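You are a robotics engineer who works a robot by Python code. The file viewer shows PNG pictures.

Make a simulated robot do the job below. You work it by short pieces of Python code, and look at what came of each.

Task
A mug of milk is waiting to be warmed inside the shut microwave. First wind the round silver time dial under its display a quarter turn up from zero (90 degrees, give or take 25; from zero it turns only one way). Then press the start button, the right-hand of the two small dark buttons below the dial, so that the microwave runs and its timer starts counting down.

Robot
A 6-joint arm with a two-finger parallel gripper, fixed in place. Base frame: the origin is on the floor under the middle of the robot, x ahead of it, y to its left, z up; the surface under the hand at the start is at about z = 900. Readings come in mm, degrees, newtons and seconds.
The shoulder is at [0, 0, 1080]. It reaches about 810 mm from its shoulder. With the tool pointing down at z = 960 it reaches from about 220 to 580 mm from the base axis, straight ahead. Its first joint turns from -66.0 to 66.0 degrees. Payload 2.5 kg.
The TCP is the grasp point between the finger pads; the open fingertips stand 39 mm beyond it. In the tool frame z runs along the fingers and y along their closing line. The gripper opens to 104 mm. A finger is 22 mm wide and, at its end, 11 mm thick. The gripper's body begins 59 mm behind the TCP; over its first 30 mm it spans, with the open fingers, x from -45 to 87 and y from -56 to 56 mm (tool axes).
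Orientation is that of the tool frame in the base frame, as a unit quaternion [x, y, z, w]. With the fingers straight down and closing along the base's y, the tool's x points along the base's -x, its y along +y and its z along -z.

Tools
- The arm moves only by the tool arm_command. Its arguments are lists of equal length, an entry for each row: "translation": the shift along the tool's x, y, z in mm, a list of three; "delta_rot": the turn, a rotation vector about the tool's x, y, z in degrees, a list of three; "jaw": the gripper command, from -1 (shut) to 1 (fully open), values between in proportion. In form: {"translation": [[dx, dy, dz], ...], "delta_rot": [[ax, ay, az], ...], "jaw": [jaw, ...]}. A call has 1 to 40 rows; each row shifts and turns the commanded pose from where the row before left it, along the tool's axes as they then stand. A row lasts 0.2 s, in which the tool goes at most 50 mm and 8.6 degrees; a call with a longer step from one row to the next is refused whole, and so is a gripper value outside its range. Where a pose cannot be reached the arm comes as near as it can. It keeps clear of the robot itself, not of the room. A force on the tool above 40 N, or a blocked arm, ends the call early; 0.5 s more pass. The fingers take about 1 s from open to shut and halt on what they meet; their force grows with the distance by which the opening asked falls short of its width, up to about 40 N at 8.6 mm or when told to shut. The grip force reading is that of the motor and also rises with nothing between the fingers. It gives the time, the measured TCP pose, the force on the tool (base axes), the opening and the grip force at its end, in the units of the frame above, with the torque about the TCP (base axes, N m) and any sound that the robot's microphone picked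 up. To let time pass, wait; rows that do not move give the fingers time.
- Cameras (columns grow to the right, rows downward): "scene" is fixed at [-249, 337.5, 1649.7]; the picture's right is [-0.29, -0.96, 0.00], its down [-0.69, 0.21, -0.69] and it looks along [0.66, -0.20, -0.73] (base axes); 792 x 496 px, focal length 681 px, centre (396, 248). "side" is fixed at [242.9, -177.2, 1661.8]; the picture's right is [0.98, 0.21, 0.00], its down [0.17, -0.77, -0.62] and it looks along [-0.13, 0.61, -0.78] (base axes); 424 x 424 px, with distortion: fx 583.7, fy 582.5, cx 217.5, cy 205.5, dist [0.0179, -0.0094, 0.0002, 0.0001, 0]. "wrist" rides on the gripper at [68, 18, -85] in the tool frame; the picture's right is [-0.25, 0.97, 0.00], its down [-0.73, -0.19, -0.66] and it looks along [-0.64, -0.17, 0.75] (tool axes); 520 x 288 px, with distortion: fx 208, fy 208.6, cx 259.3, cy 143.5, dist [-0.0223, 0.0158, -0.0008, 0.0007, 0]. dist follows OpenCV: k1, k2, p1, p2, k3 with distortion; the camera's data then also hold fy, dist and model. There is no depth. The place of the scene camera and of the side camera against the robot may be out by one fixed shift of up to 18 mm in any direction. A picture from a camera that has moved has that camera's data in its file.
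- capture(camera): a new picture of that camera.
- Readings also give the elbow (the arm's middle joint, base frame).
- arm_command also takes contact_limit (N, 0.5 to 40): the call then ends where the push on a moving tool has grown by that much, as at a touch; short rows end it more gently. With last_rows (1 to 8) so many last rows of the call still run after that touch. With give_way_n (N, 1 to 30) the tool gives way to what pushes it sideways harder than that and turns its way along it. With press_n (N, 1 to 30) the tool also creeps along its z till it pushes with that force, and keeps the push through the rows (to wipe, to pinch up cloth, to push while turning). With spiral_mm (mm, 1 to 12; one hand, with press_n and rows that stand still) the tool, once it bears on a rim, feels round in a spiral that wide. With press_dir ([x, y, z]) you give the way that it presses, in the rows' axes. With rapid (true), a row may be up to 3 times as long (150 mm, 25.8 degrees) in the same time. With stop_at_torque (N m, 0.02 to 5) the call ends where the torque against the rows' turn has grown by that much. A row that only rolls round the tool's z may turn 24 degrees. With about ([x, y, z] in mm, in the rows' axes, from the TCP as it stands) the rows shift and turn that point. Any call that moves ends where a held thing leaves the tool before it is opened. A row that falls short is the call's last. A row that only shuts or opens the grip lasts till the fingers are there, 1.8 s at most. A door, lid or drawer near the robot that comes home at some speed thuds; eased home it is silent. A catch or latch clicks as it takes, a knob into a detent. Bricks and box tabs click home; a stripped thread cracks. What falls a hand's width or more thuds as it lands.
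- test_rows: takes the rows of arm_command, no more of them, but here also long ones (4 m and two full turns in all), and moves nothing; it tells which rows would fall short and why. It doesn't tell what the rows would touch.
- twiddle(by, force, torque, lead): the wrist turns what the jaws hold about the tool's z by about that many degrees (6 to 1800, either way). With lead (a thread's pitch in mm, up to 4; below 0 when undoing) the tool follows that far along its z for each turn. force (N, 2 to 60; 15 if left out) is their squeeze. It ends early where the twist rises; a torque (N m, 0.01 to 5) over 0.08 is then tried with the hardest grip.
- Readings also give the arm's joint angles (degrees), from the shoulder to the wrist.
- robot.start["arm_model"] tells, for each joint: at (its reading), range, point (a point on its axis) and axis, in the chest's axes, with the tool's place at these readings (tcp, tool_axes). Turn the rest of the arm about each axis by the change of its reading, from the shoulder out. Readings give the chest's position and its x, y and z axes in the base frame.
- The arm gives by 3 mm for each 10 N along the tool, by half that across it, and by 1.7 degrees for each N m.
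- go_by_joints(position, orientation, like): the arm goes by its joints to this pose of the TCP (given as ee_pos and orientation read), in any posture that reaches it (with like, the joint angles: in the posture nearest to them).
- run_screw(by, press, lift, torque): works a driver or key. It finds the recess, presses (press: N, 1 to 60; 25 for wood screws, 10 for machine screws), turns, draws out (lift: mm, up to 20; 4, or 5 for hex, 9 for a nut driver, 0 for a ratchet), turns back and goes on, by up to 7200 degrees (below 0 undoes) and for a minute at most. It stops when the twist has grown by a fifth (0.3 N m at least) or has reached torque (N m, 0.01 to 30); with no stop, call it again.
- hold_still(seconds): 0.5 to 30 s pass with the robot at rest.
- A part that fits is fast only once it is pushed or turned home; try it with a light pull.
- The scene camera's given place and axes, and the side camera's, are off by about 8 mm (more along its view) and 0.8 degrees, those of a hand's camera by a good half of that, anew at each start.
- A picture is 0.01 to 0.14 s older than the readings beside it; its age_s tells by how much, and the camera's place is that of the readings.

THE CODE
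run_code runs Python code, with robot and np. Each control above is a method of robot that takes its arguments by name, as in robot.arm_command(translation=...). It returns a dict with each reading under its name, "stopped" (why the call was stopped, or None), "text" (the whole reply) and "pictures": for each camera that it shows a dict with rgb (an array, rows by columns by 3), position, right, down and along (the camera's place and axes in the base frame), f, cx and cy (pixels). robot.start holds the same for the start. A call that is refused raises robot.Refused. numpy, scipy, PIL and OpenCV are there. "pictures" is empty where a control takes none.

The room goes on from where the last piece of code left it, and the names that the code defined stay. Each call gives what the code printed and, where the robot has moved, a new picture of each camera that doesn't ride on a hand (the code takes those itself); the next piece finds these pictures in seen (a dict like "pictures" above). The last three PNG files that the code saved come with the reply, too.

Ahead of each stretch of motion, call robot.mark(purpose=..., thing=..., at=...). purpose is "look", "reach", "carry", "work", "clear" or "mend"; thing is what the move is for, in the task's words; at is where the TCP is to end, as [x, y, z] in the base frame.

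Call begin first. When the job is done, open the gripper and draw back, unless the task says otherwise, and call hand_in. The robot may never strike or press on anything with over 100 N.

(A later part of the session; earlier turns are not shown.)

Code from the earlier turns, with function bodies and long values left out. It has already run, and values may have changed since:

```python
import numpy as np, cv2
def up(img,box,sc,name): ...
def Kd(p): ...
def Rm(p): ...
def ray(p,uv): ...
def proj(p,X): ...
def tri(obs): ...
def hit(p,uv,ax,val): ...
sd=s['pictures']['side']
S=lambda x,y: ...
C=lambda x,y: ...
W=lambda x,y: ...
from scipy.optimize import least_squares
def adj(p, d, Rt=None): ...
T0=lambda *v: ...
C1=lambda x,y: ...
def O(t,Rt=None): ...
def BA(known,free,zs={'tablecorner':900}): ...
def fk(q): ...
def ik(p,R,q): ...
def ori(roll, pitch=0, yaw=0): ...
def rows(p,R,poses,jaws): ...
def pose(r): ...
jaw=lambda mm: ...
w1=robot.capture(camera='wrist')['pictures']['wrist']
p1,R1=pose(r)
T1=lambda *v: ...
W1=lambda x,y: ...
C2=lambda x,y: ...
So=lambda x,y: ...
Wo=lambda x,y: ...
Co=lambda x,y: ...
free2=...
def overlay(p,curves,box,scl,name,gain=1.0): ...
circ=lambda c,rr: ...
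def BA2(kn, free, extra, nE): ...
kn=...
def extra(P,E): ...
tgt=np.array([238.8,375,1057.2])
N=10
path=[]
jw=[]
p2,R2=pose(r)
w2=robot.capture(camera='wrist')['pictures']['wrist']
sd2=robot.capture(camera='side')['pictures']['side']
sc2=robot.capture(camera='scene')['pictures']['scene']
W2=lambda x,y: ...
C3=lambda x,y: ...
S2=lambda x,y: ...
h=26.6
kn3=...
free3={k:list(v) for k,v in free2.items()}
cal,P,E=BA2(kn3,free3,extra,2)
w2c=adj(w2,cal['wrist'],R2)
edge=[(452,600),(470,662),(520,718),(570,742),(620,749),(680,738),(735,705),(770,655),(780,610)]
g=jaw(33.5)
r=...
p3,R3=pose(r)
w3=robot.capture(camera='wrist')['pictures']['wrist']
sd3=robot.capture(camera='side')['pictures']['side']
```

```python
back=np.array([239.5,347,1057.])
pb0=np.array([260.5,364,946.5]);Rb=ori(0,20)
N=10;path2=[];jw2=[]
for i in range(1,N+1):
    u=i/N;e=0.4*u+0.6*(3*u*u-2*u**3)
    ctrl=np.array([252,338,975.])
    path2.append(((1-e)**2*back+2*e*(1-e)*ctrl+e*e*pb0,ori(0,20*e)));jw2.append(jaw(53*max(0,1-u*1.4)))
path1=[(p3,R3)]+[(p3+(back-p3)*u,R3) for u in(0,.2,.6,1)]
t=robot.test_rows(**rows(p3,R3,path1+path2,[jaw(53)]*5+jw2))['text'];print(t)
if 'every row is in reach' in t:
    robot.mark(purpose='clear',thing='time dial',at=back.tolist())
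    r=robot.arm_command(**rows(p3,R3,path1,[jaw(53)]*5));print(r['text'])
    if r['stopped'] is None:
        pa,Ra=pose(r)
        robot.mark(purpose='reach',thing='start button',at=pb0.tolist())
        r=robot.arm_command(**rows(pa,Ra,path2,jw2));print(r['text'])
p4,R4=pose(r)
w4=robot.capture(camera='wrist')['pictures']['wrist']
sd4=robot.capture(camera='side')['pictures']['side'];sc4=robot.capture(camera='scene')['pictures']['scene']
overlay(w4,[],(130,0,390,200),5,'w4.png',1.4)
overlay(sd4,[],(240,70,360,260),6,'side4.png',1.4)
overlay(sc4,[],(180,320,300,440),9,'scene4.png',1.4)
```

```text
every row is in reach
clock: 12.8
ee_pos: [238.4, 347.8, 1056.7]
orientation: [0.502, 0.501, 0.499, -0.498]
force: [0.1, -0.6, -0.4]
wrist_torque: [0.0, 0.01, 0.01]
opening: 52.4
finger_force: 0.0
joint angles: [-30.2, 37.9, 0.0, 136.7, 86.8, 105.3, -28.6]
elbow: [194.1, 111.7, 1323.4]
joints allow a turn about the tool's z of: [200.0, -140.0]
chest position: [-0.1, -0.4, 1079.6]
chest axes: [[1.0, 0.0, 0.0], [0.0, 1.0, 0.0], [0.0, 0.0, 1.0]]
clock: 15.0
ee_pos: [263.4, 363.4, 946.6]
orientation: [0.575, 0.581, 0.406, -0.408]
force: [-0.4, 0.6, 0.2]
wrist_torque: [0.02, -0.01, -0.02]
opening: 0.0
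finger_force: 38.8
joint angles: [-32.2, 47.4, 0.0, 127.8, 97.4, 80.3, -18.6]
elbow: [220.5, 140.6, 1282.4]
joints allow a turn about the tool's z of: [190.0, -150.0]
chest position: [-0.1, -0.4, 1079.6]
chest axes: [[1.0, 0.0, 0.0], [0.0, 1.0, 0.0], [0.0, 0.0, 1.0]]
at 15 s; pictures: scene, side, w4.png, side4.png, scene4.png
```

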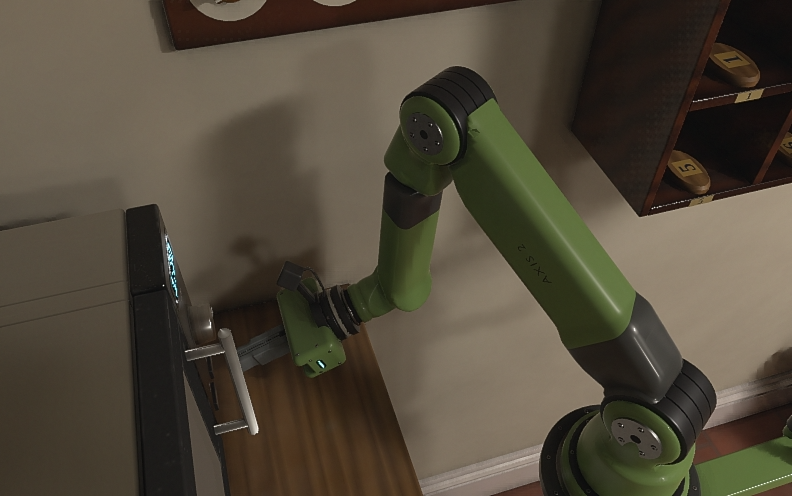

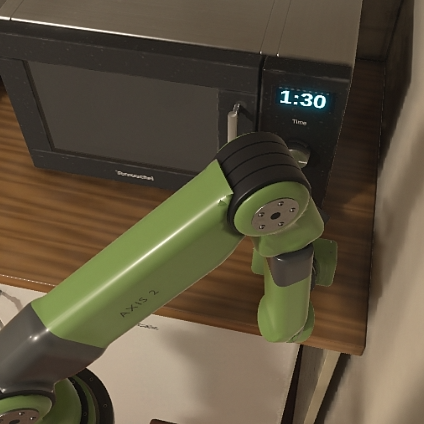

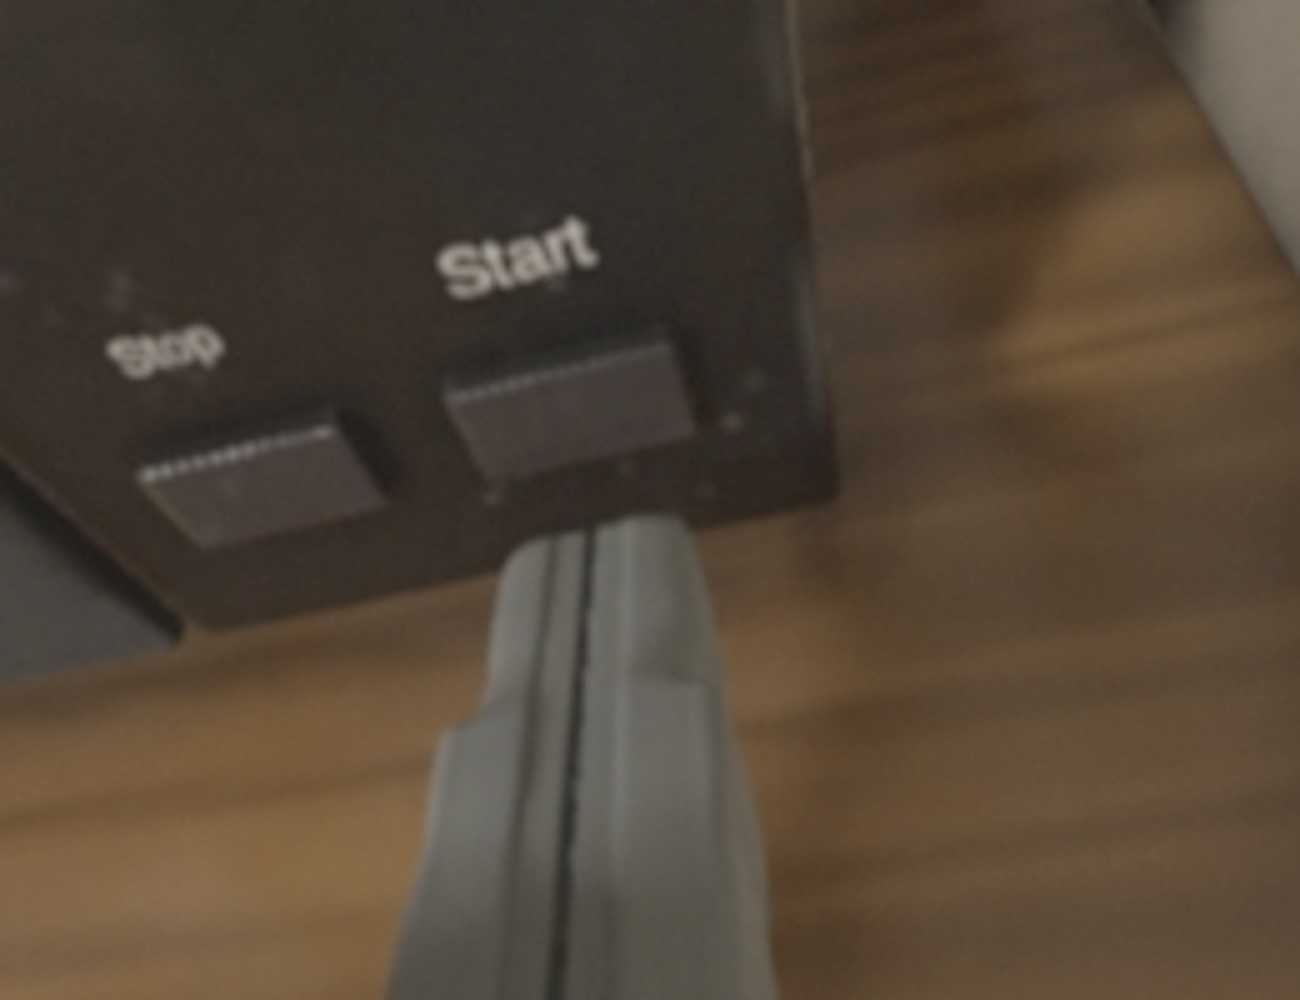

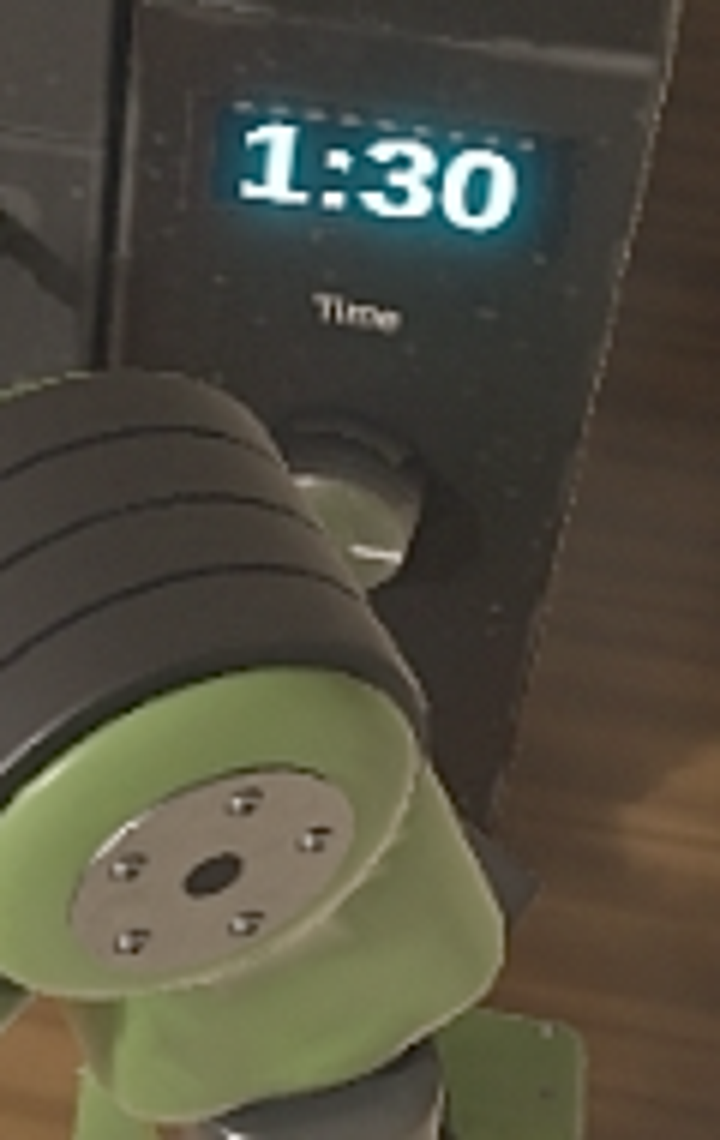

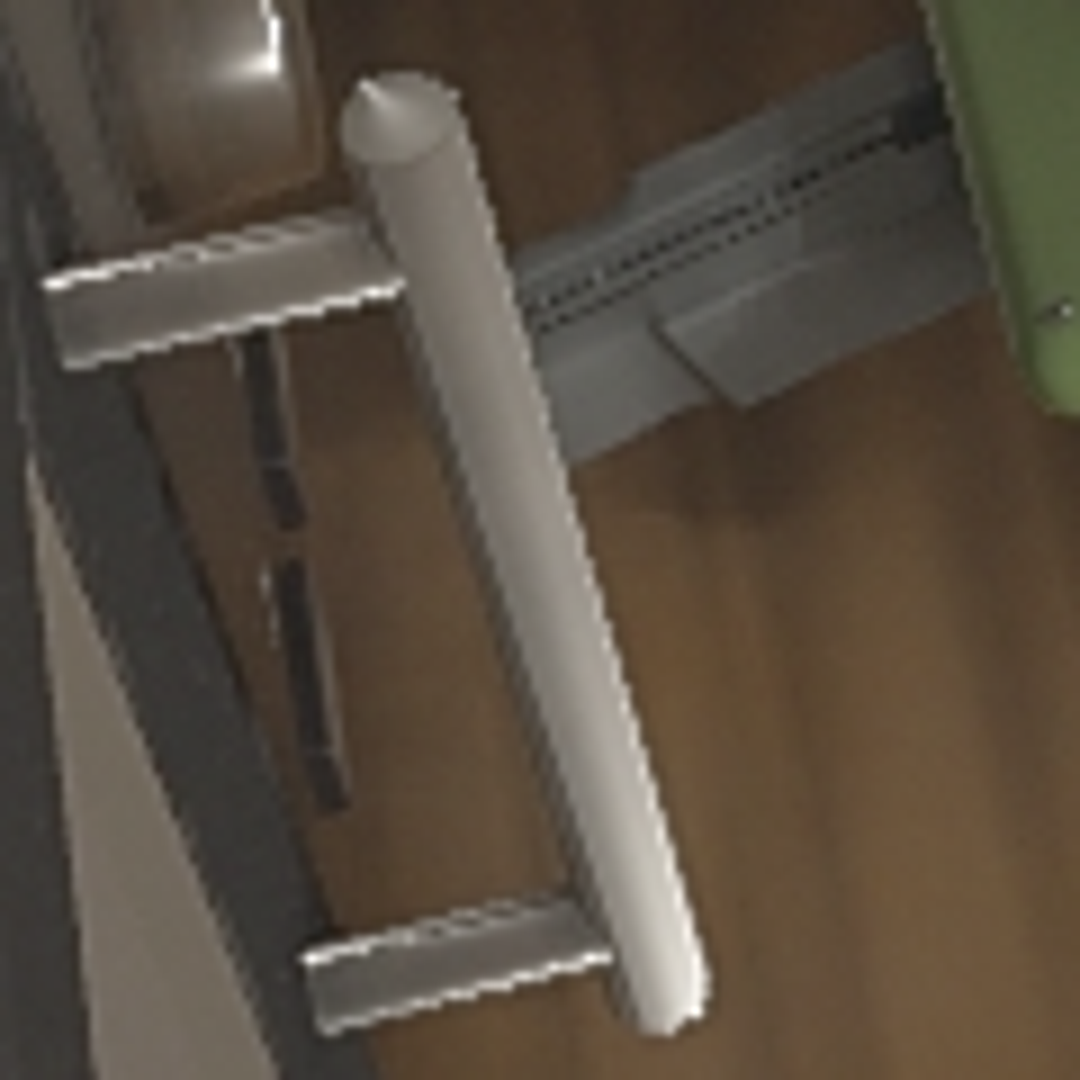

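```python
w4c=adj(w4,cal['wrist'],R4);w1c=adj(w1,cal['wrist'],R1);sdc=adj(sd,cal['side']);scc=adj(sc4,cal['scene'])
U=lambda x,y:(130+x/5-.5,y/5-.5)
print(tri([(w4c,U(575,412)),(w1c,(484/3-.5,350/3-.5)),(sdc,S(555,788)[1])]))
for yy in(402,404,406):
    print(yy,[hit(w4c,U(*uv),1,yy) for uv in[(447,402),(667,345),(695,432),(492,481)]])
# fingertip's upper edge: on the plane tool x = 10.5
o,v=ray(w4c,U(592,527));ol=R4.T@(o-p4);vl=R4.T@v
tipl=ol+vl*(10.5-ol[0])/vl[0];print('tip local',tipl,'base',p4+R4@tipl)
print(R4)
```

```text
(array([260.4, 403.2, 949.8]), [0.9, 0.9, 0.1])
402 [array([246.4, 402. , 955.9]), array([273.9, 402. , 956.2]), array([274.3, 402. , 941.7]), array([246.6, 402. , 941.4])]
404 [array([245.6, 404. , 954.2]), array([273.7, 404. , 954.5]), array([274.1, 404. , 939.7]), array([245.8, 404. , 939.4])]
406 [array([244.9, 406. , 952.5]), array([273.5, 406. , 952.8]), array([273.9, 406. , 937.6]), array([245.1, 406. , 937.4])]
tip local [10.5 -0.9 16. ] base [262.3 382.  951.1]
[[-0.   1.  -0. ]
 [ 0.3  0.   0.9]
 [ 0.9  0.  -0.3]]
at 15 s; pictures: none, as the robot has not moved
```

```python
d=[[-1,4,-.7],[-1,4,-.7],[-.6,4,-.6],[0,4,0],[0,2.5,0]]+[[0,1.5,0]]*9+[[0,-5,0],[0,-10,0],[0,-10,0]]
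tr=[(R4.T@np.array(v,float)).tolist() for v in d]
robot.mark(purpose='work',thing='start button',at=[260.5,387,944.5])
r=robot.arm_command(translation=tr,delta_rot=[[0,0,0]]*len(tr),jaw=[-1]*len(tr),contact_limit=8,last_rows=3)
print(r['stopped']);print(r['text'])
p5,R5=pose(r)
w5=robot.capture(camera='wrist')['pictures']['wrist']
sd5=robot.capture(camera='side')['pictures']['side']
overlay(w5,[],(130,0,390,200),4,'w5.png',1.4)
overlay(sd5,[],(0,40,380,230),4,'side5.png',1.2)
```

```text
None
clock: 18.4
ee_pos: [258.9, 358.3, 945.0]
orientation: [0.575, 0.581, 0.407, -0.408]
force: [0.2, -0.8, 0.2]
wrist_torque: [-0.01, 0.02, 0.01]
opening: 0.0
finger_force: 39.2
joint angles: [-32.0, 47.5, 0.0, 128.8, 97.4, 81.0, -19.9]
elbow: [221.8, 140.0, 1281.4]
joints allow a turn about the tool's z of: [190.0, -150.0]
a touch in row 10; it went on from row 15
chest position: [-0.1, -0.4, 1079.6]
chest axes: [[1.0, 0.0, 0.0], [0.0, 1.0, 0.0], [0.0, 0.0, 1.0]]
heard: click
at 19 s; pictures: scene, side, w5.png, side5.png
```

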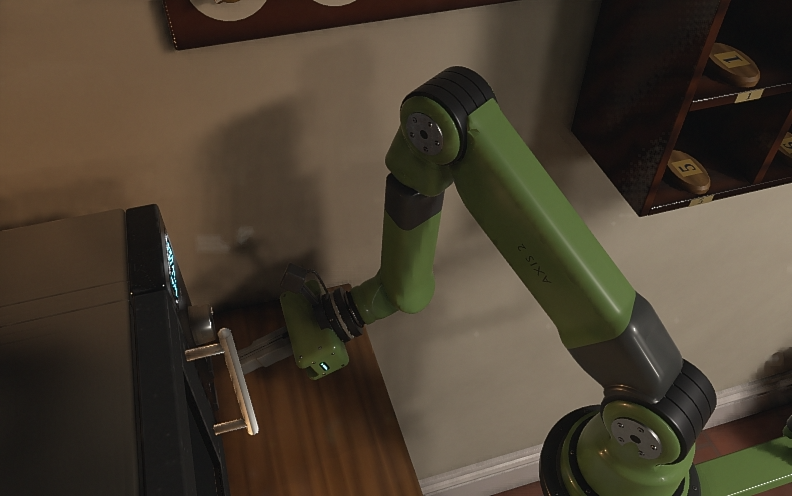

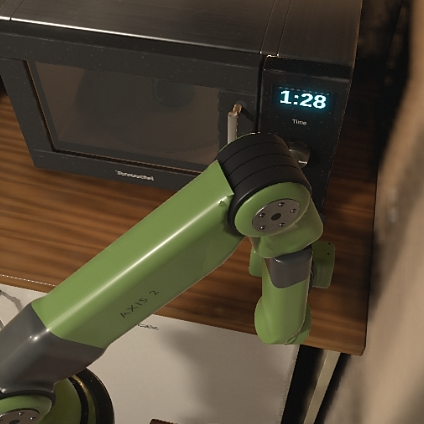

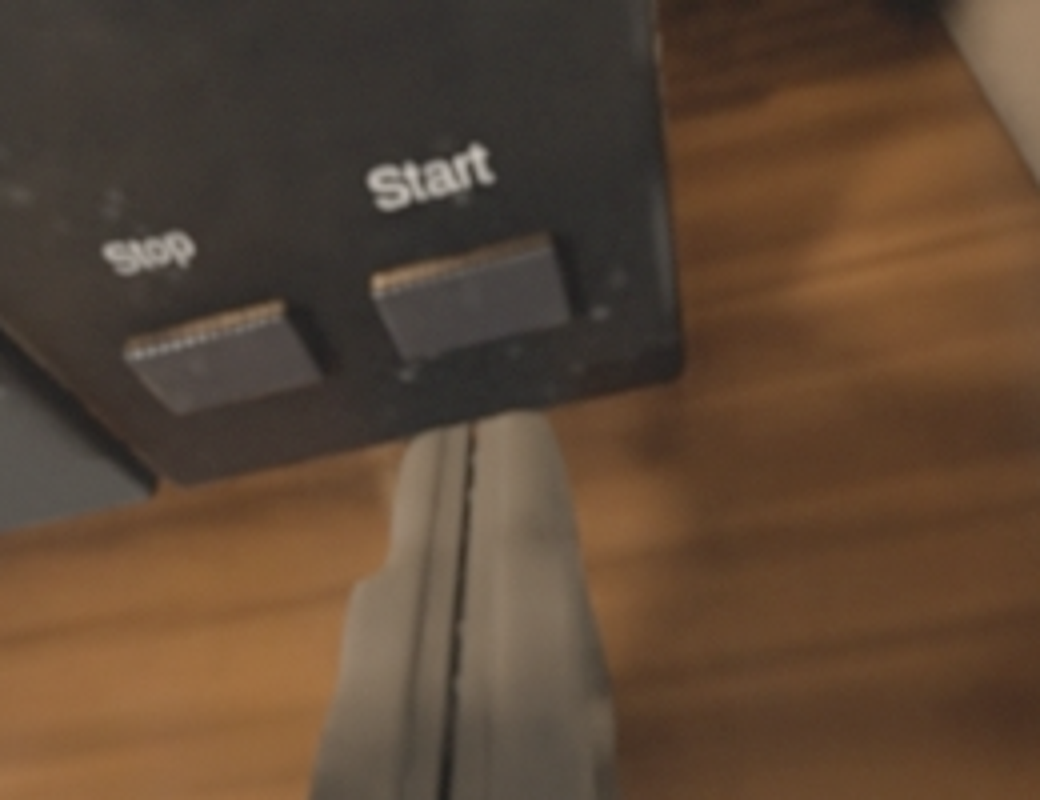

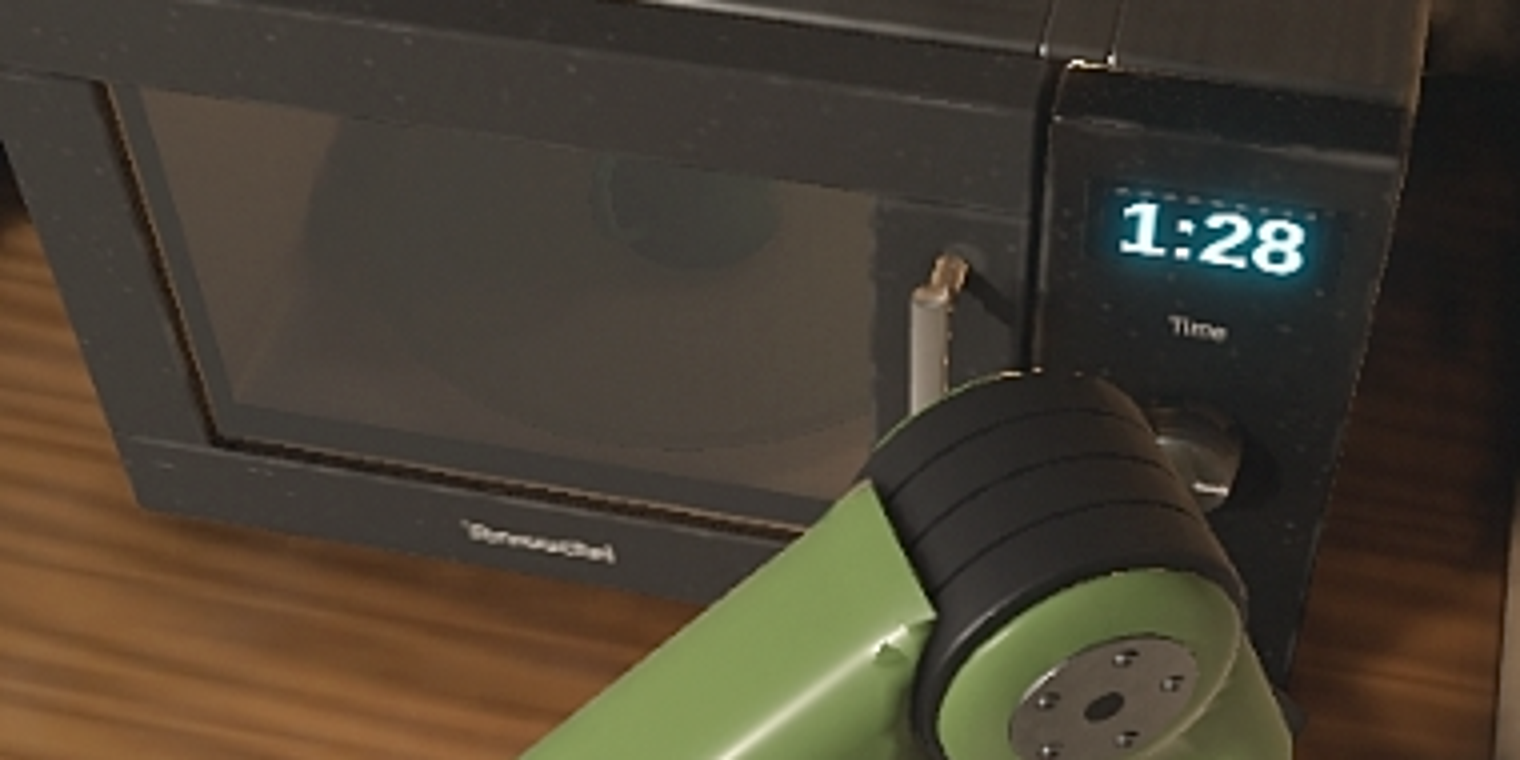

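```python
end=np.array([255,275,1020.]);N=7;path=[];jw=[]
for i in range(1,N+1):
    u=i/N;e=0.4*u+0.6*(3*u*u-2*u**3)
    ctrl=np.array([258,305,965.])
    path.append(((1-e)**2*p5+2*e*(1-e)*ctrl+e*e*end,ori(0,20+12*e)));jw.append(min(1,-1+2*u*1.3))
rr=rows(p5,R5,path,jw)
t=robot.test_rows(**rr)['text'];print(t)
if 'every row is in reach' in t:
    robot.mark(purpose='clear',thing='start button',at=end.tolist())
    r=robot.arm_command(**rr);print(r['text'])
p6,R6=pose(r)
w6=robot.capture(camera='wrist')['pictures']['wrist']
sd6=robot.capture(camera='side')['pictures']['side']
overlay(w6,[],(0,0,520,288),3,'w6.png',1.3)
overlay(sd6,[],(0,40,380,230),4,'side6.png',1.2)
s6=adj(sd6,cal['side']);print(proj(s6,[P['dial']+[7,0,0],P['dial']+[19,0,0],P['dial']+[0,0,13]]))
```

```text
every row is in reach
clock: 24.0
ee_pos: [257.4, 275.1, 1020.9]
orientation: [0.623, 0.615, 0.342, -0.341]
force: [-0.3, -0.7, -0.2]
wrist_torque: [0.02, 0.0, 0.03]
opening: 103.8
finger_force: 0.1
joint angles: [-20.8, 22.6, 0.0, 136.4, 80.3, 61.6, 8.5]
elbow: [140.9, 55.3, 1375.6]
joints allow a turn about the tool's z of: [160.0, -180.0]
chest position: [-0.1, -0.4, 1079.6]
chest axes: [[1.0, 0.0, 0.0], [0.0, 1.0, 0.0], [0.0, 0.0, 1.0]]
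[[298.  159.5]
 [306.8 160.8]
 [293.9 152.1]]
at 25 s; pictures: scene, side, w6.png, side6.png
```

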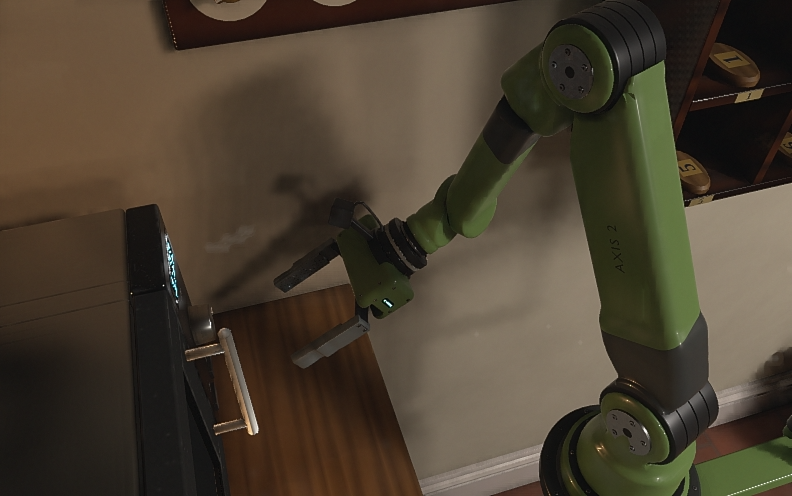

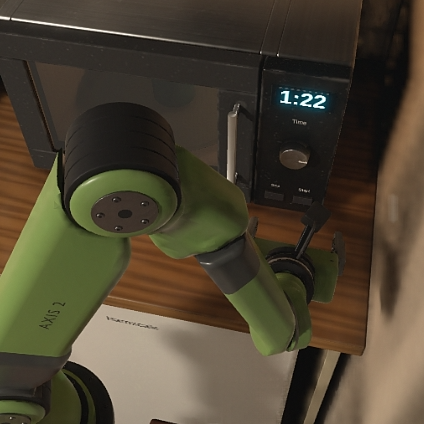

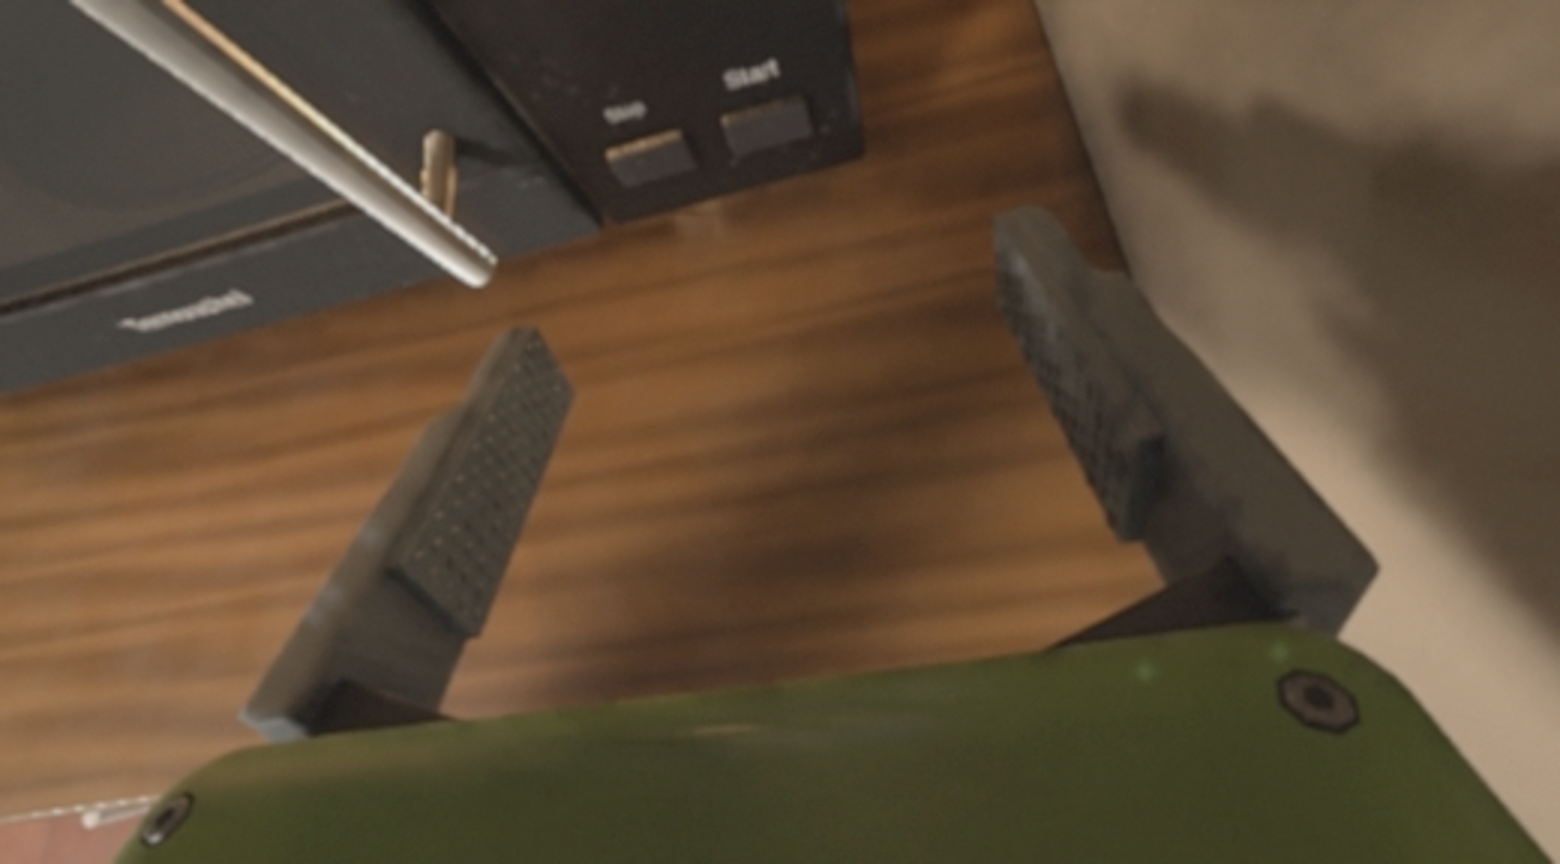

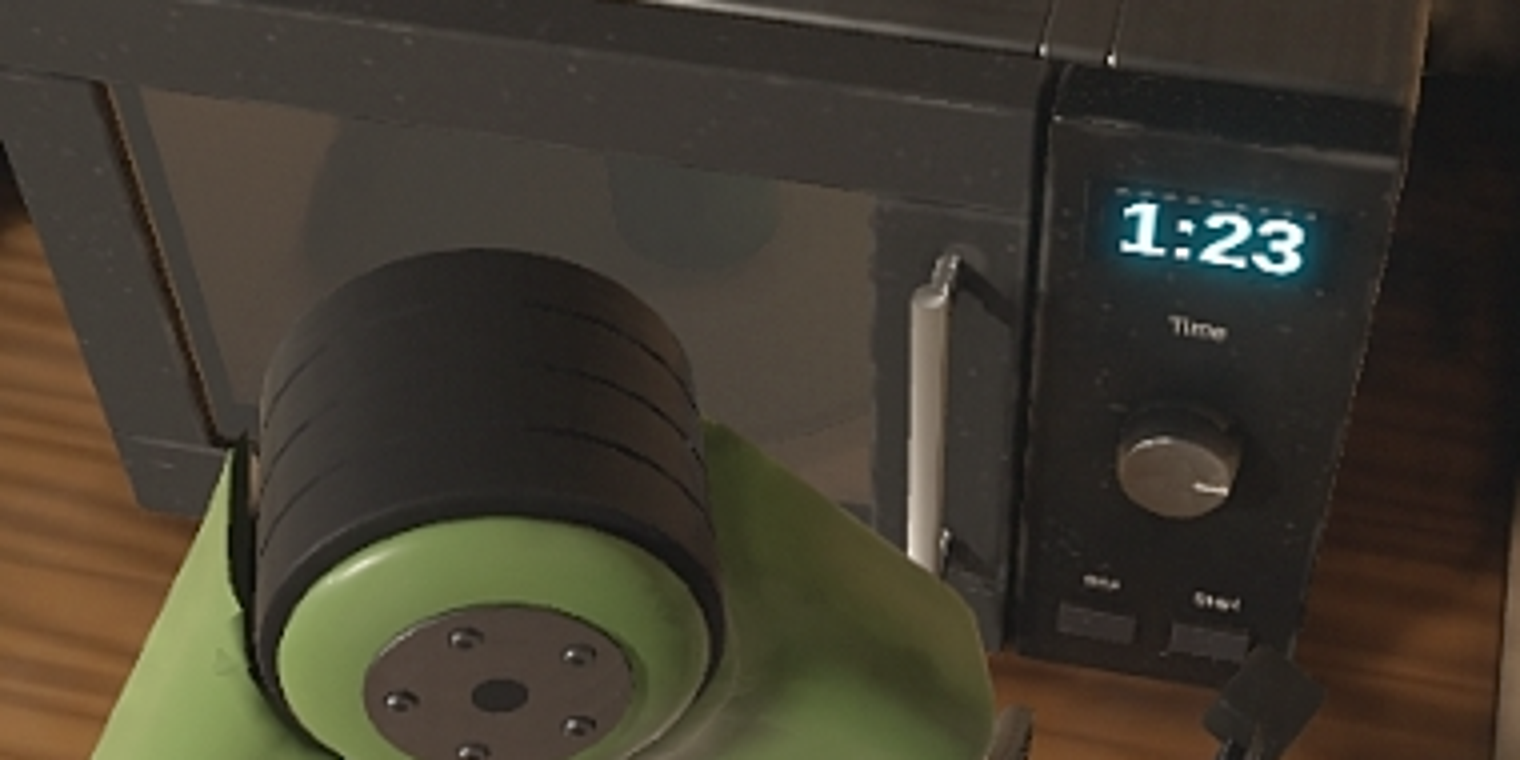

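Request:
hand_in()

```text
Handed in.
```

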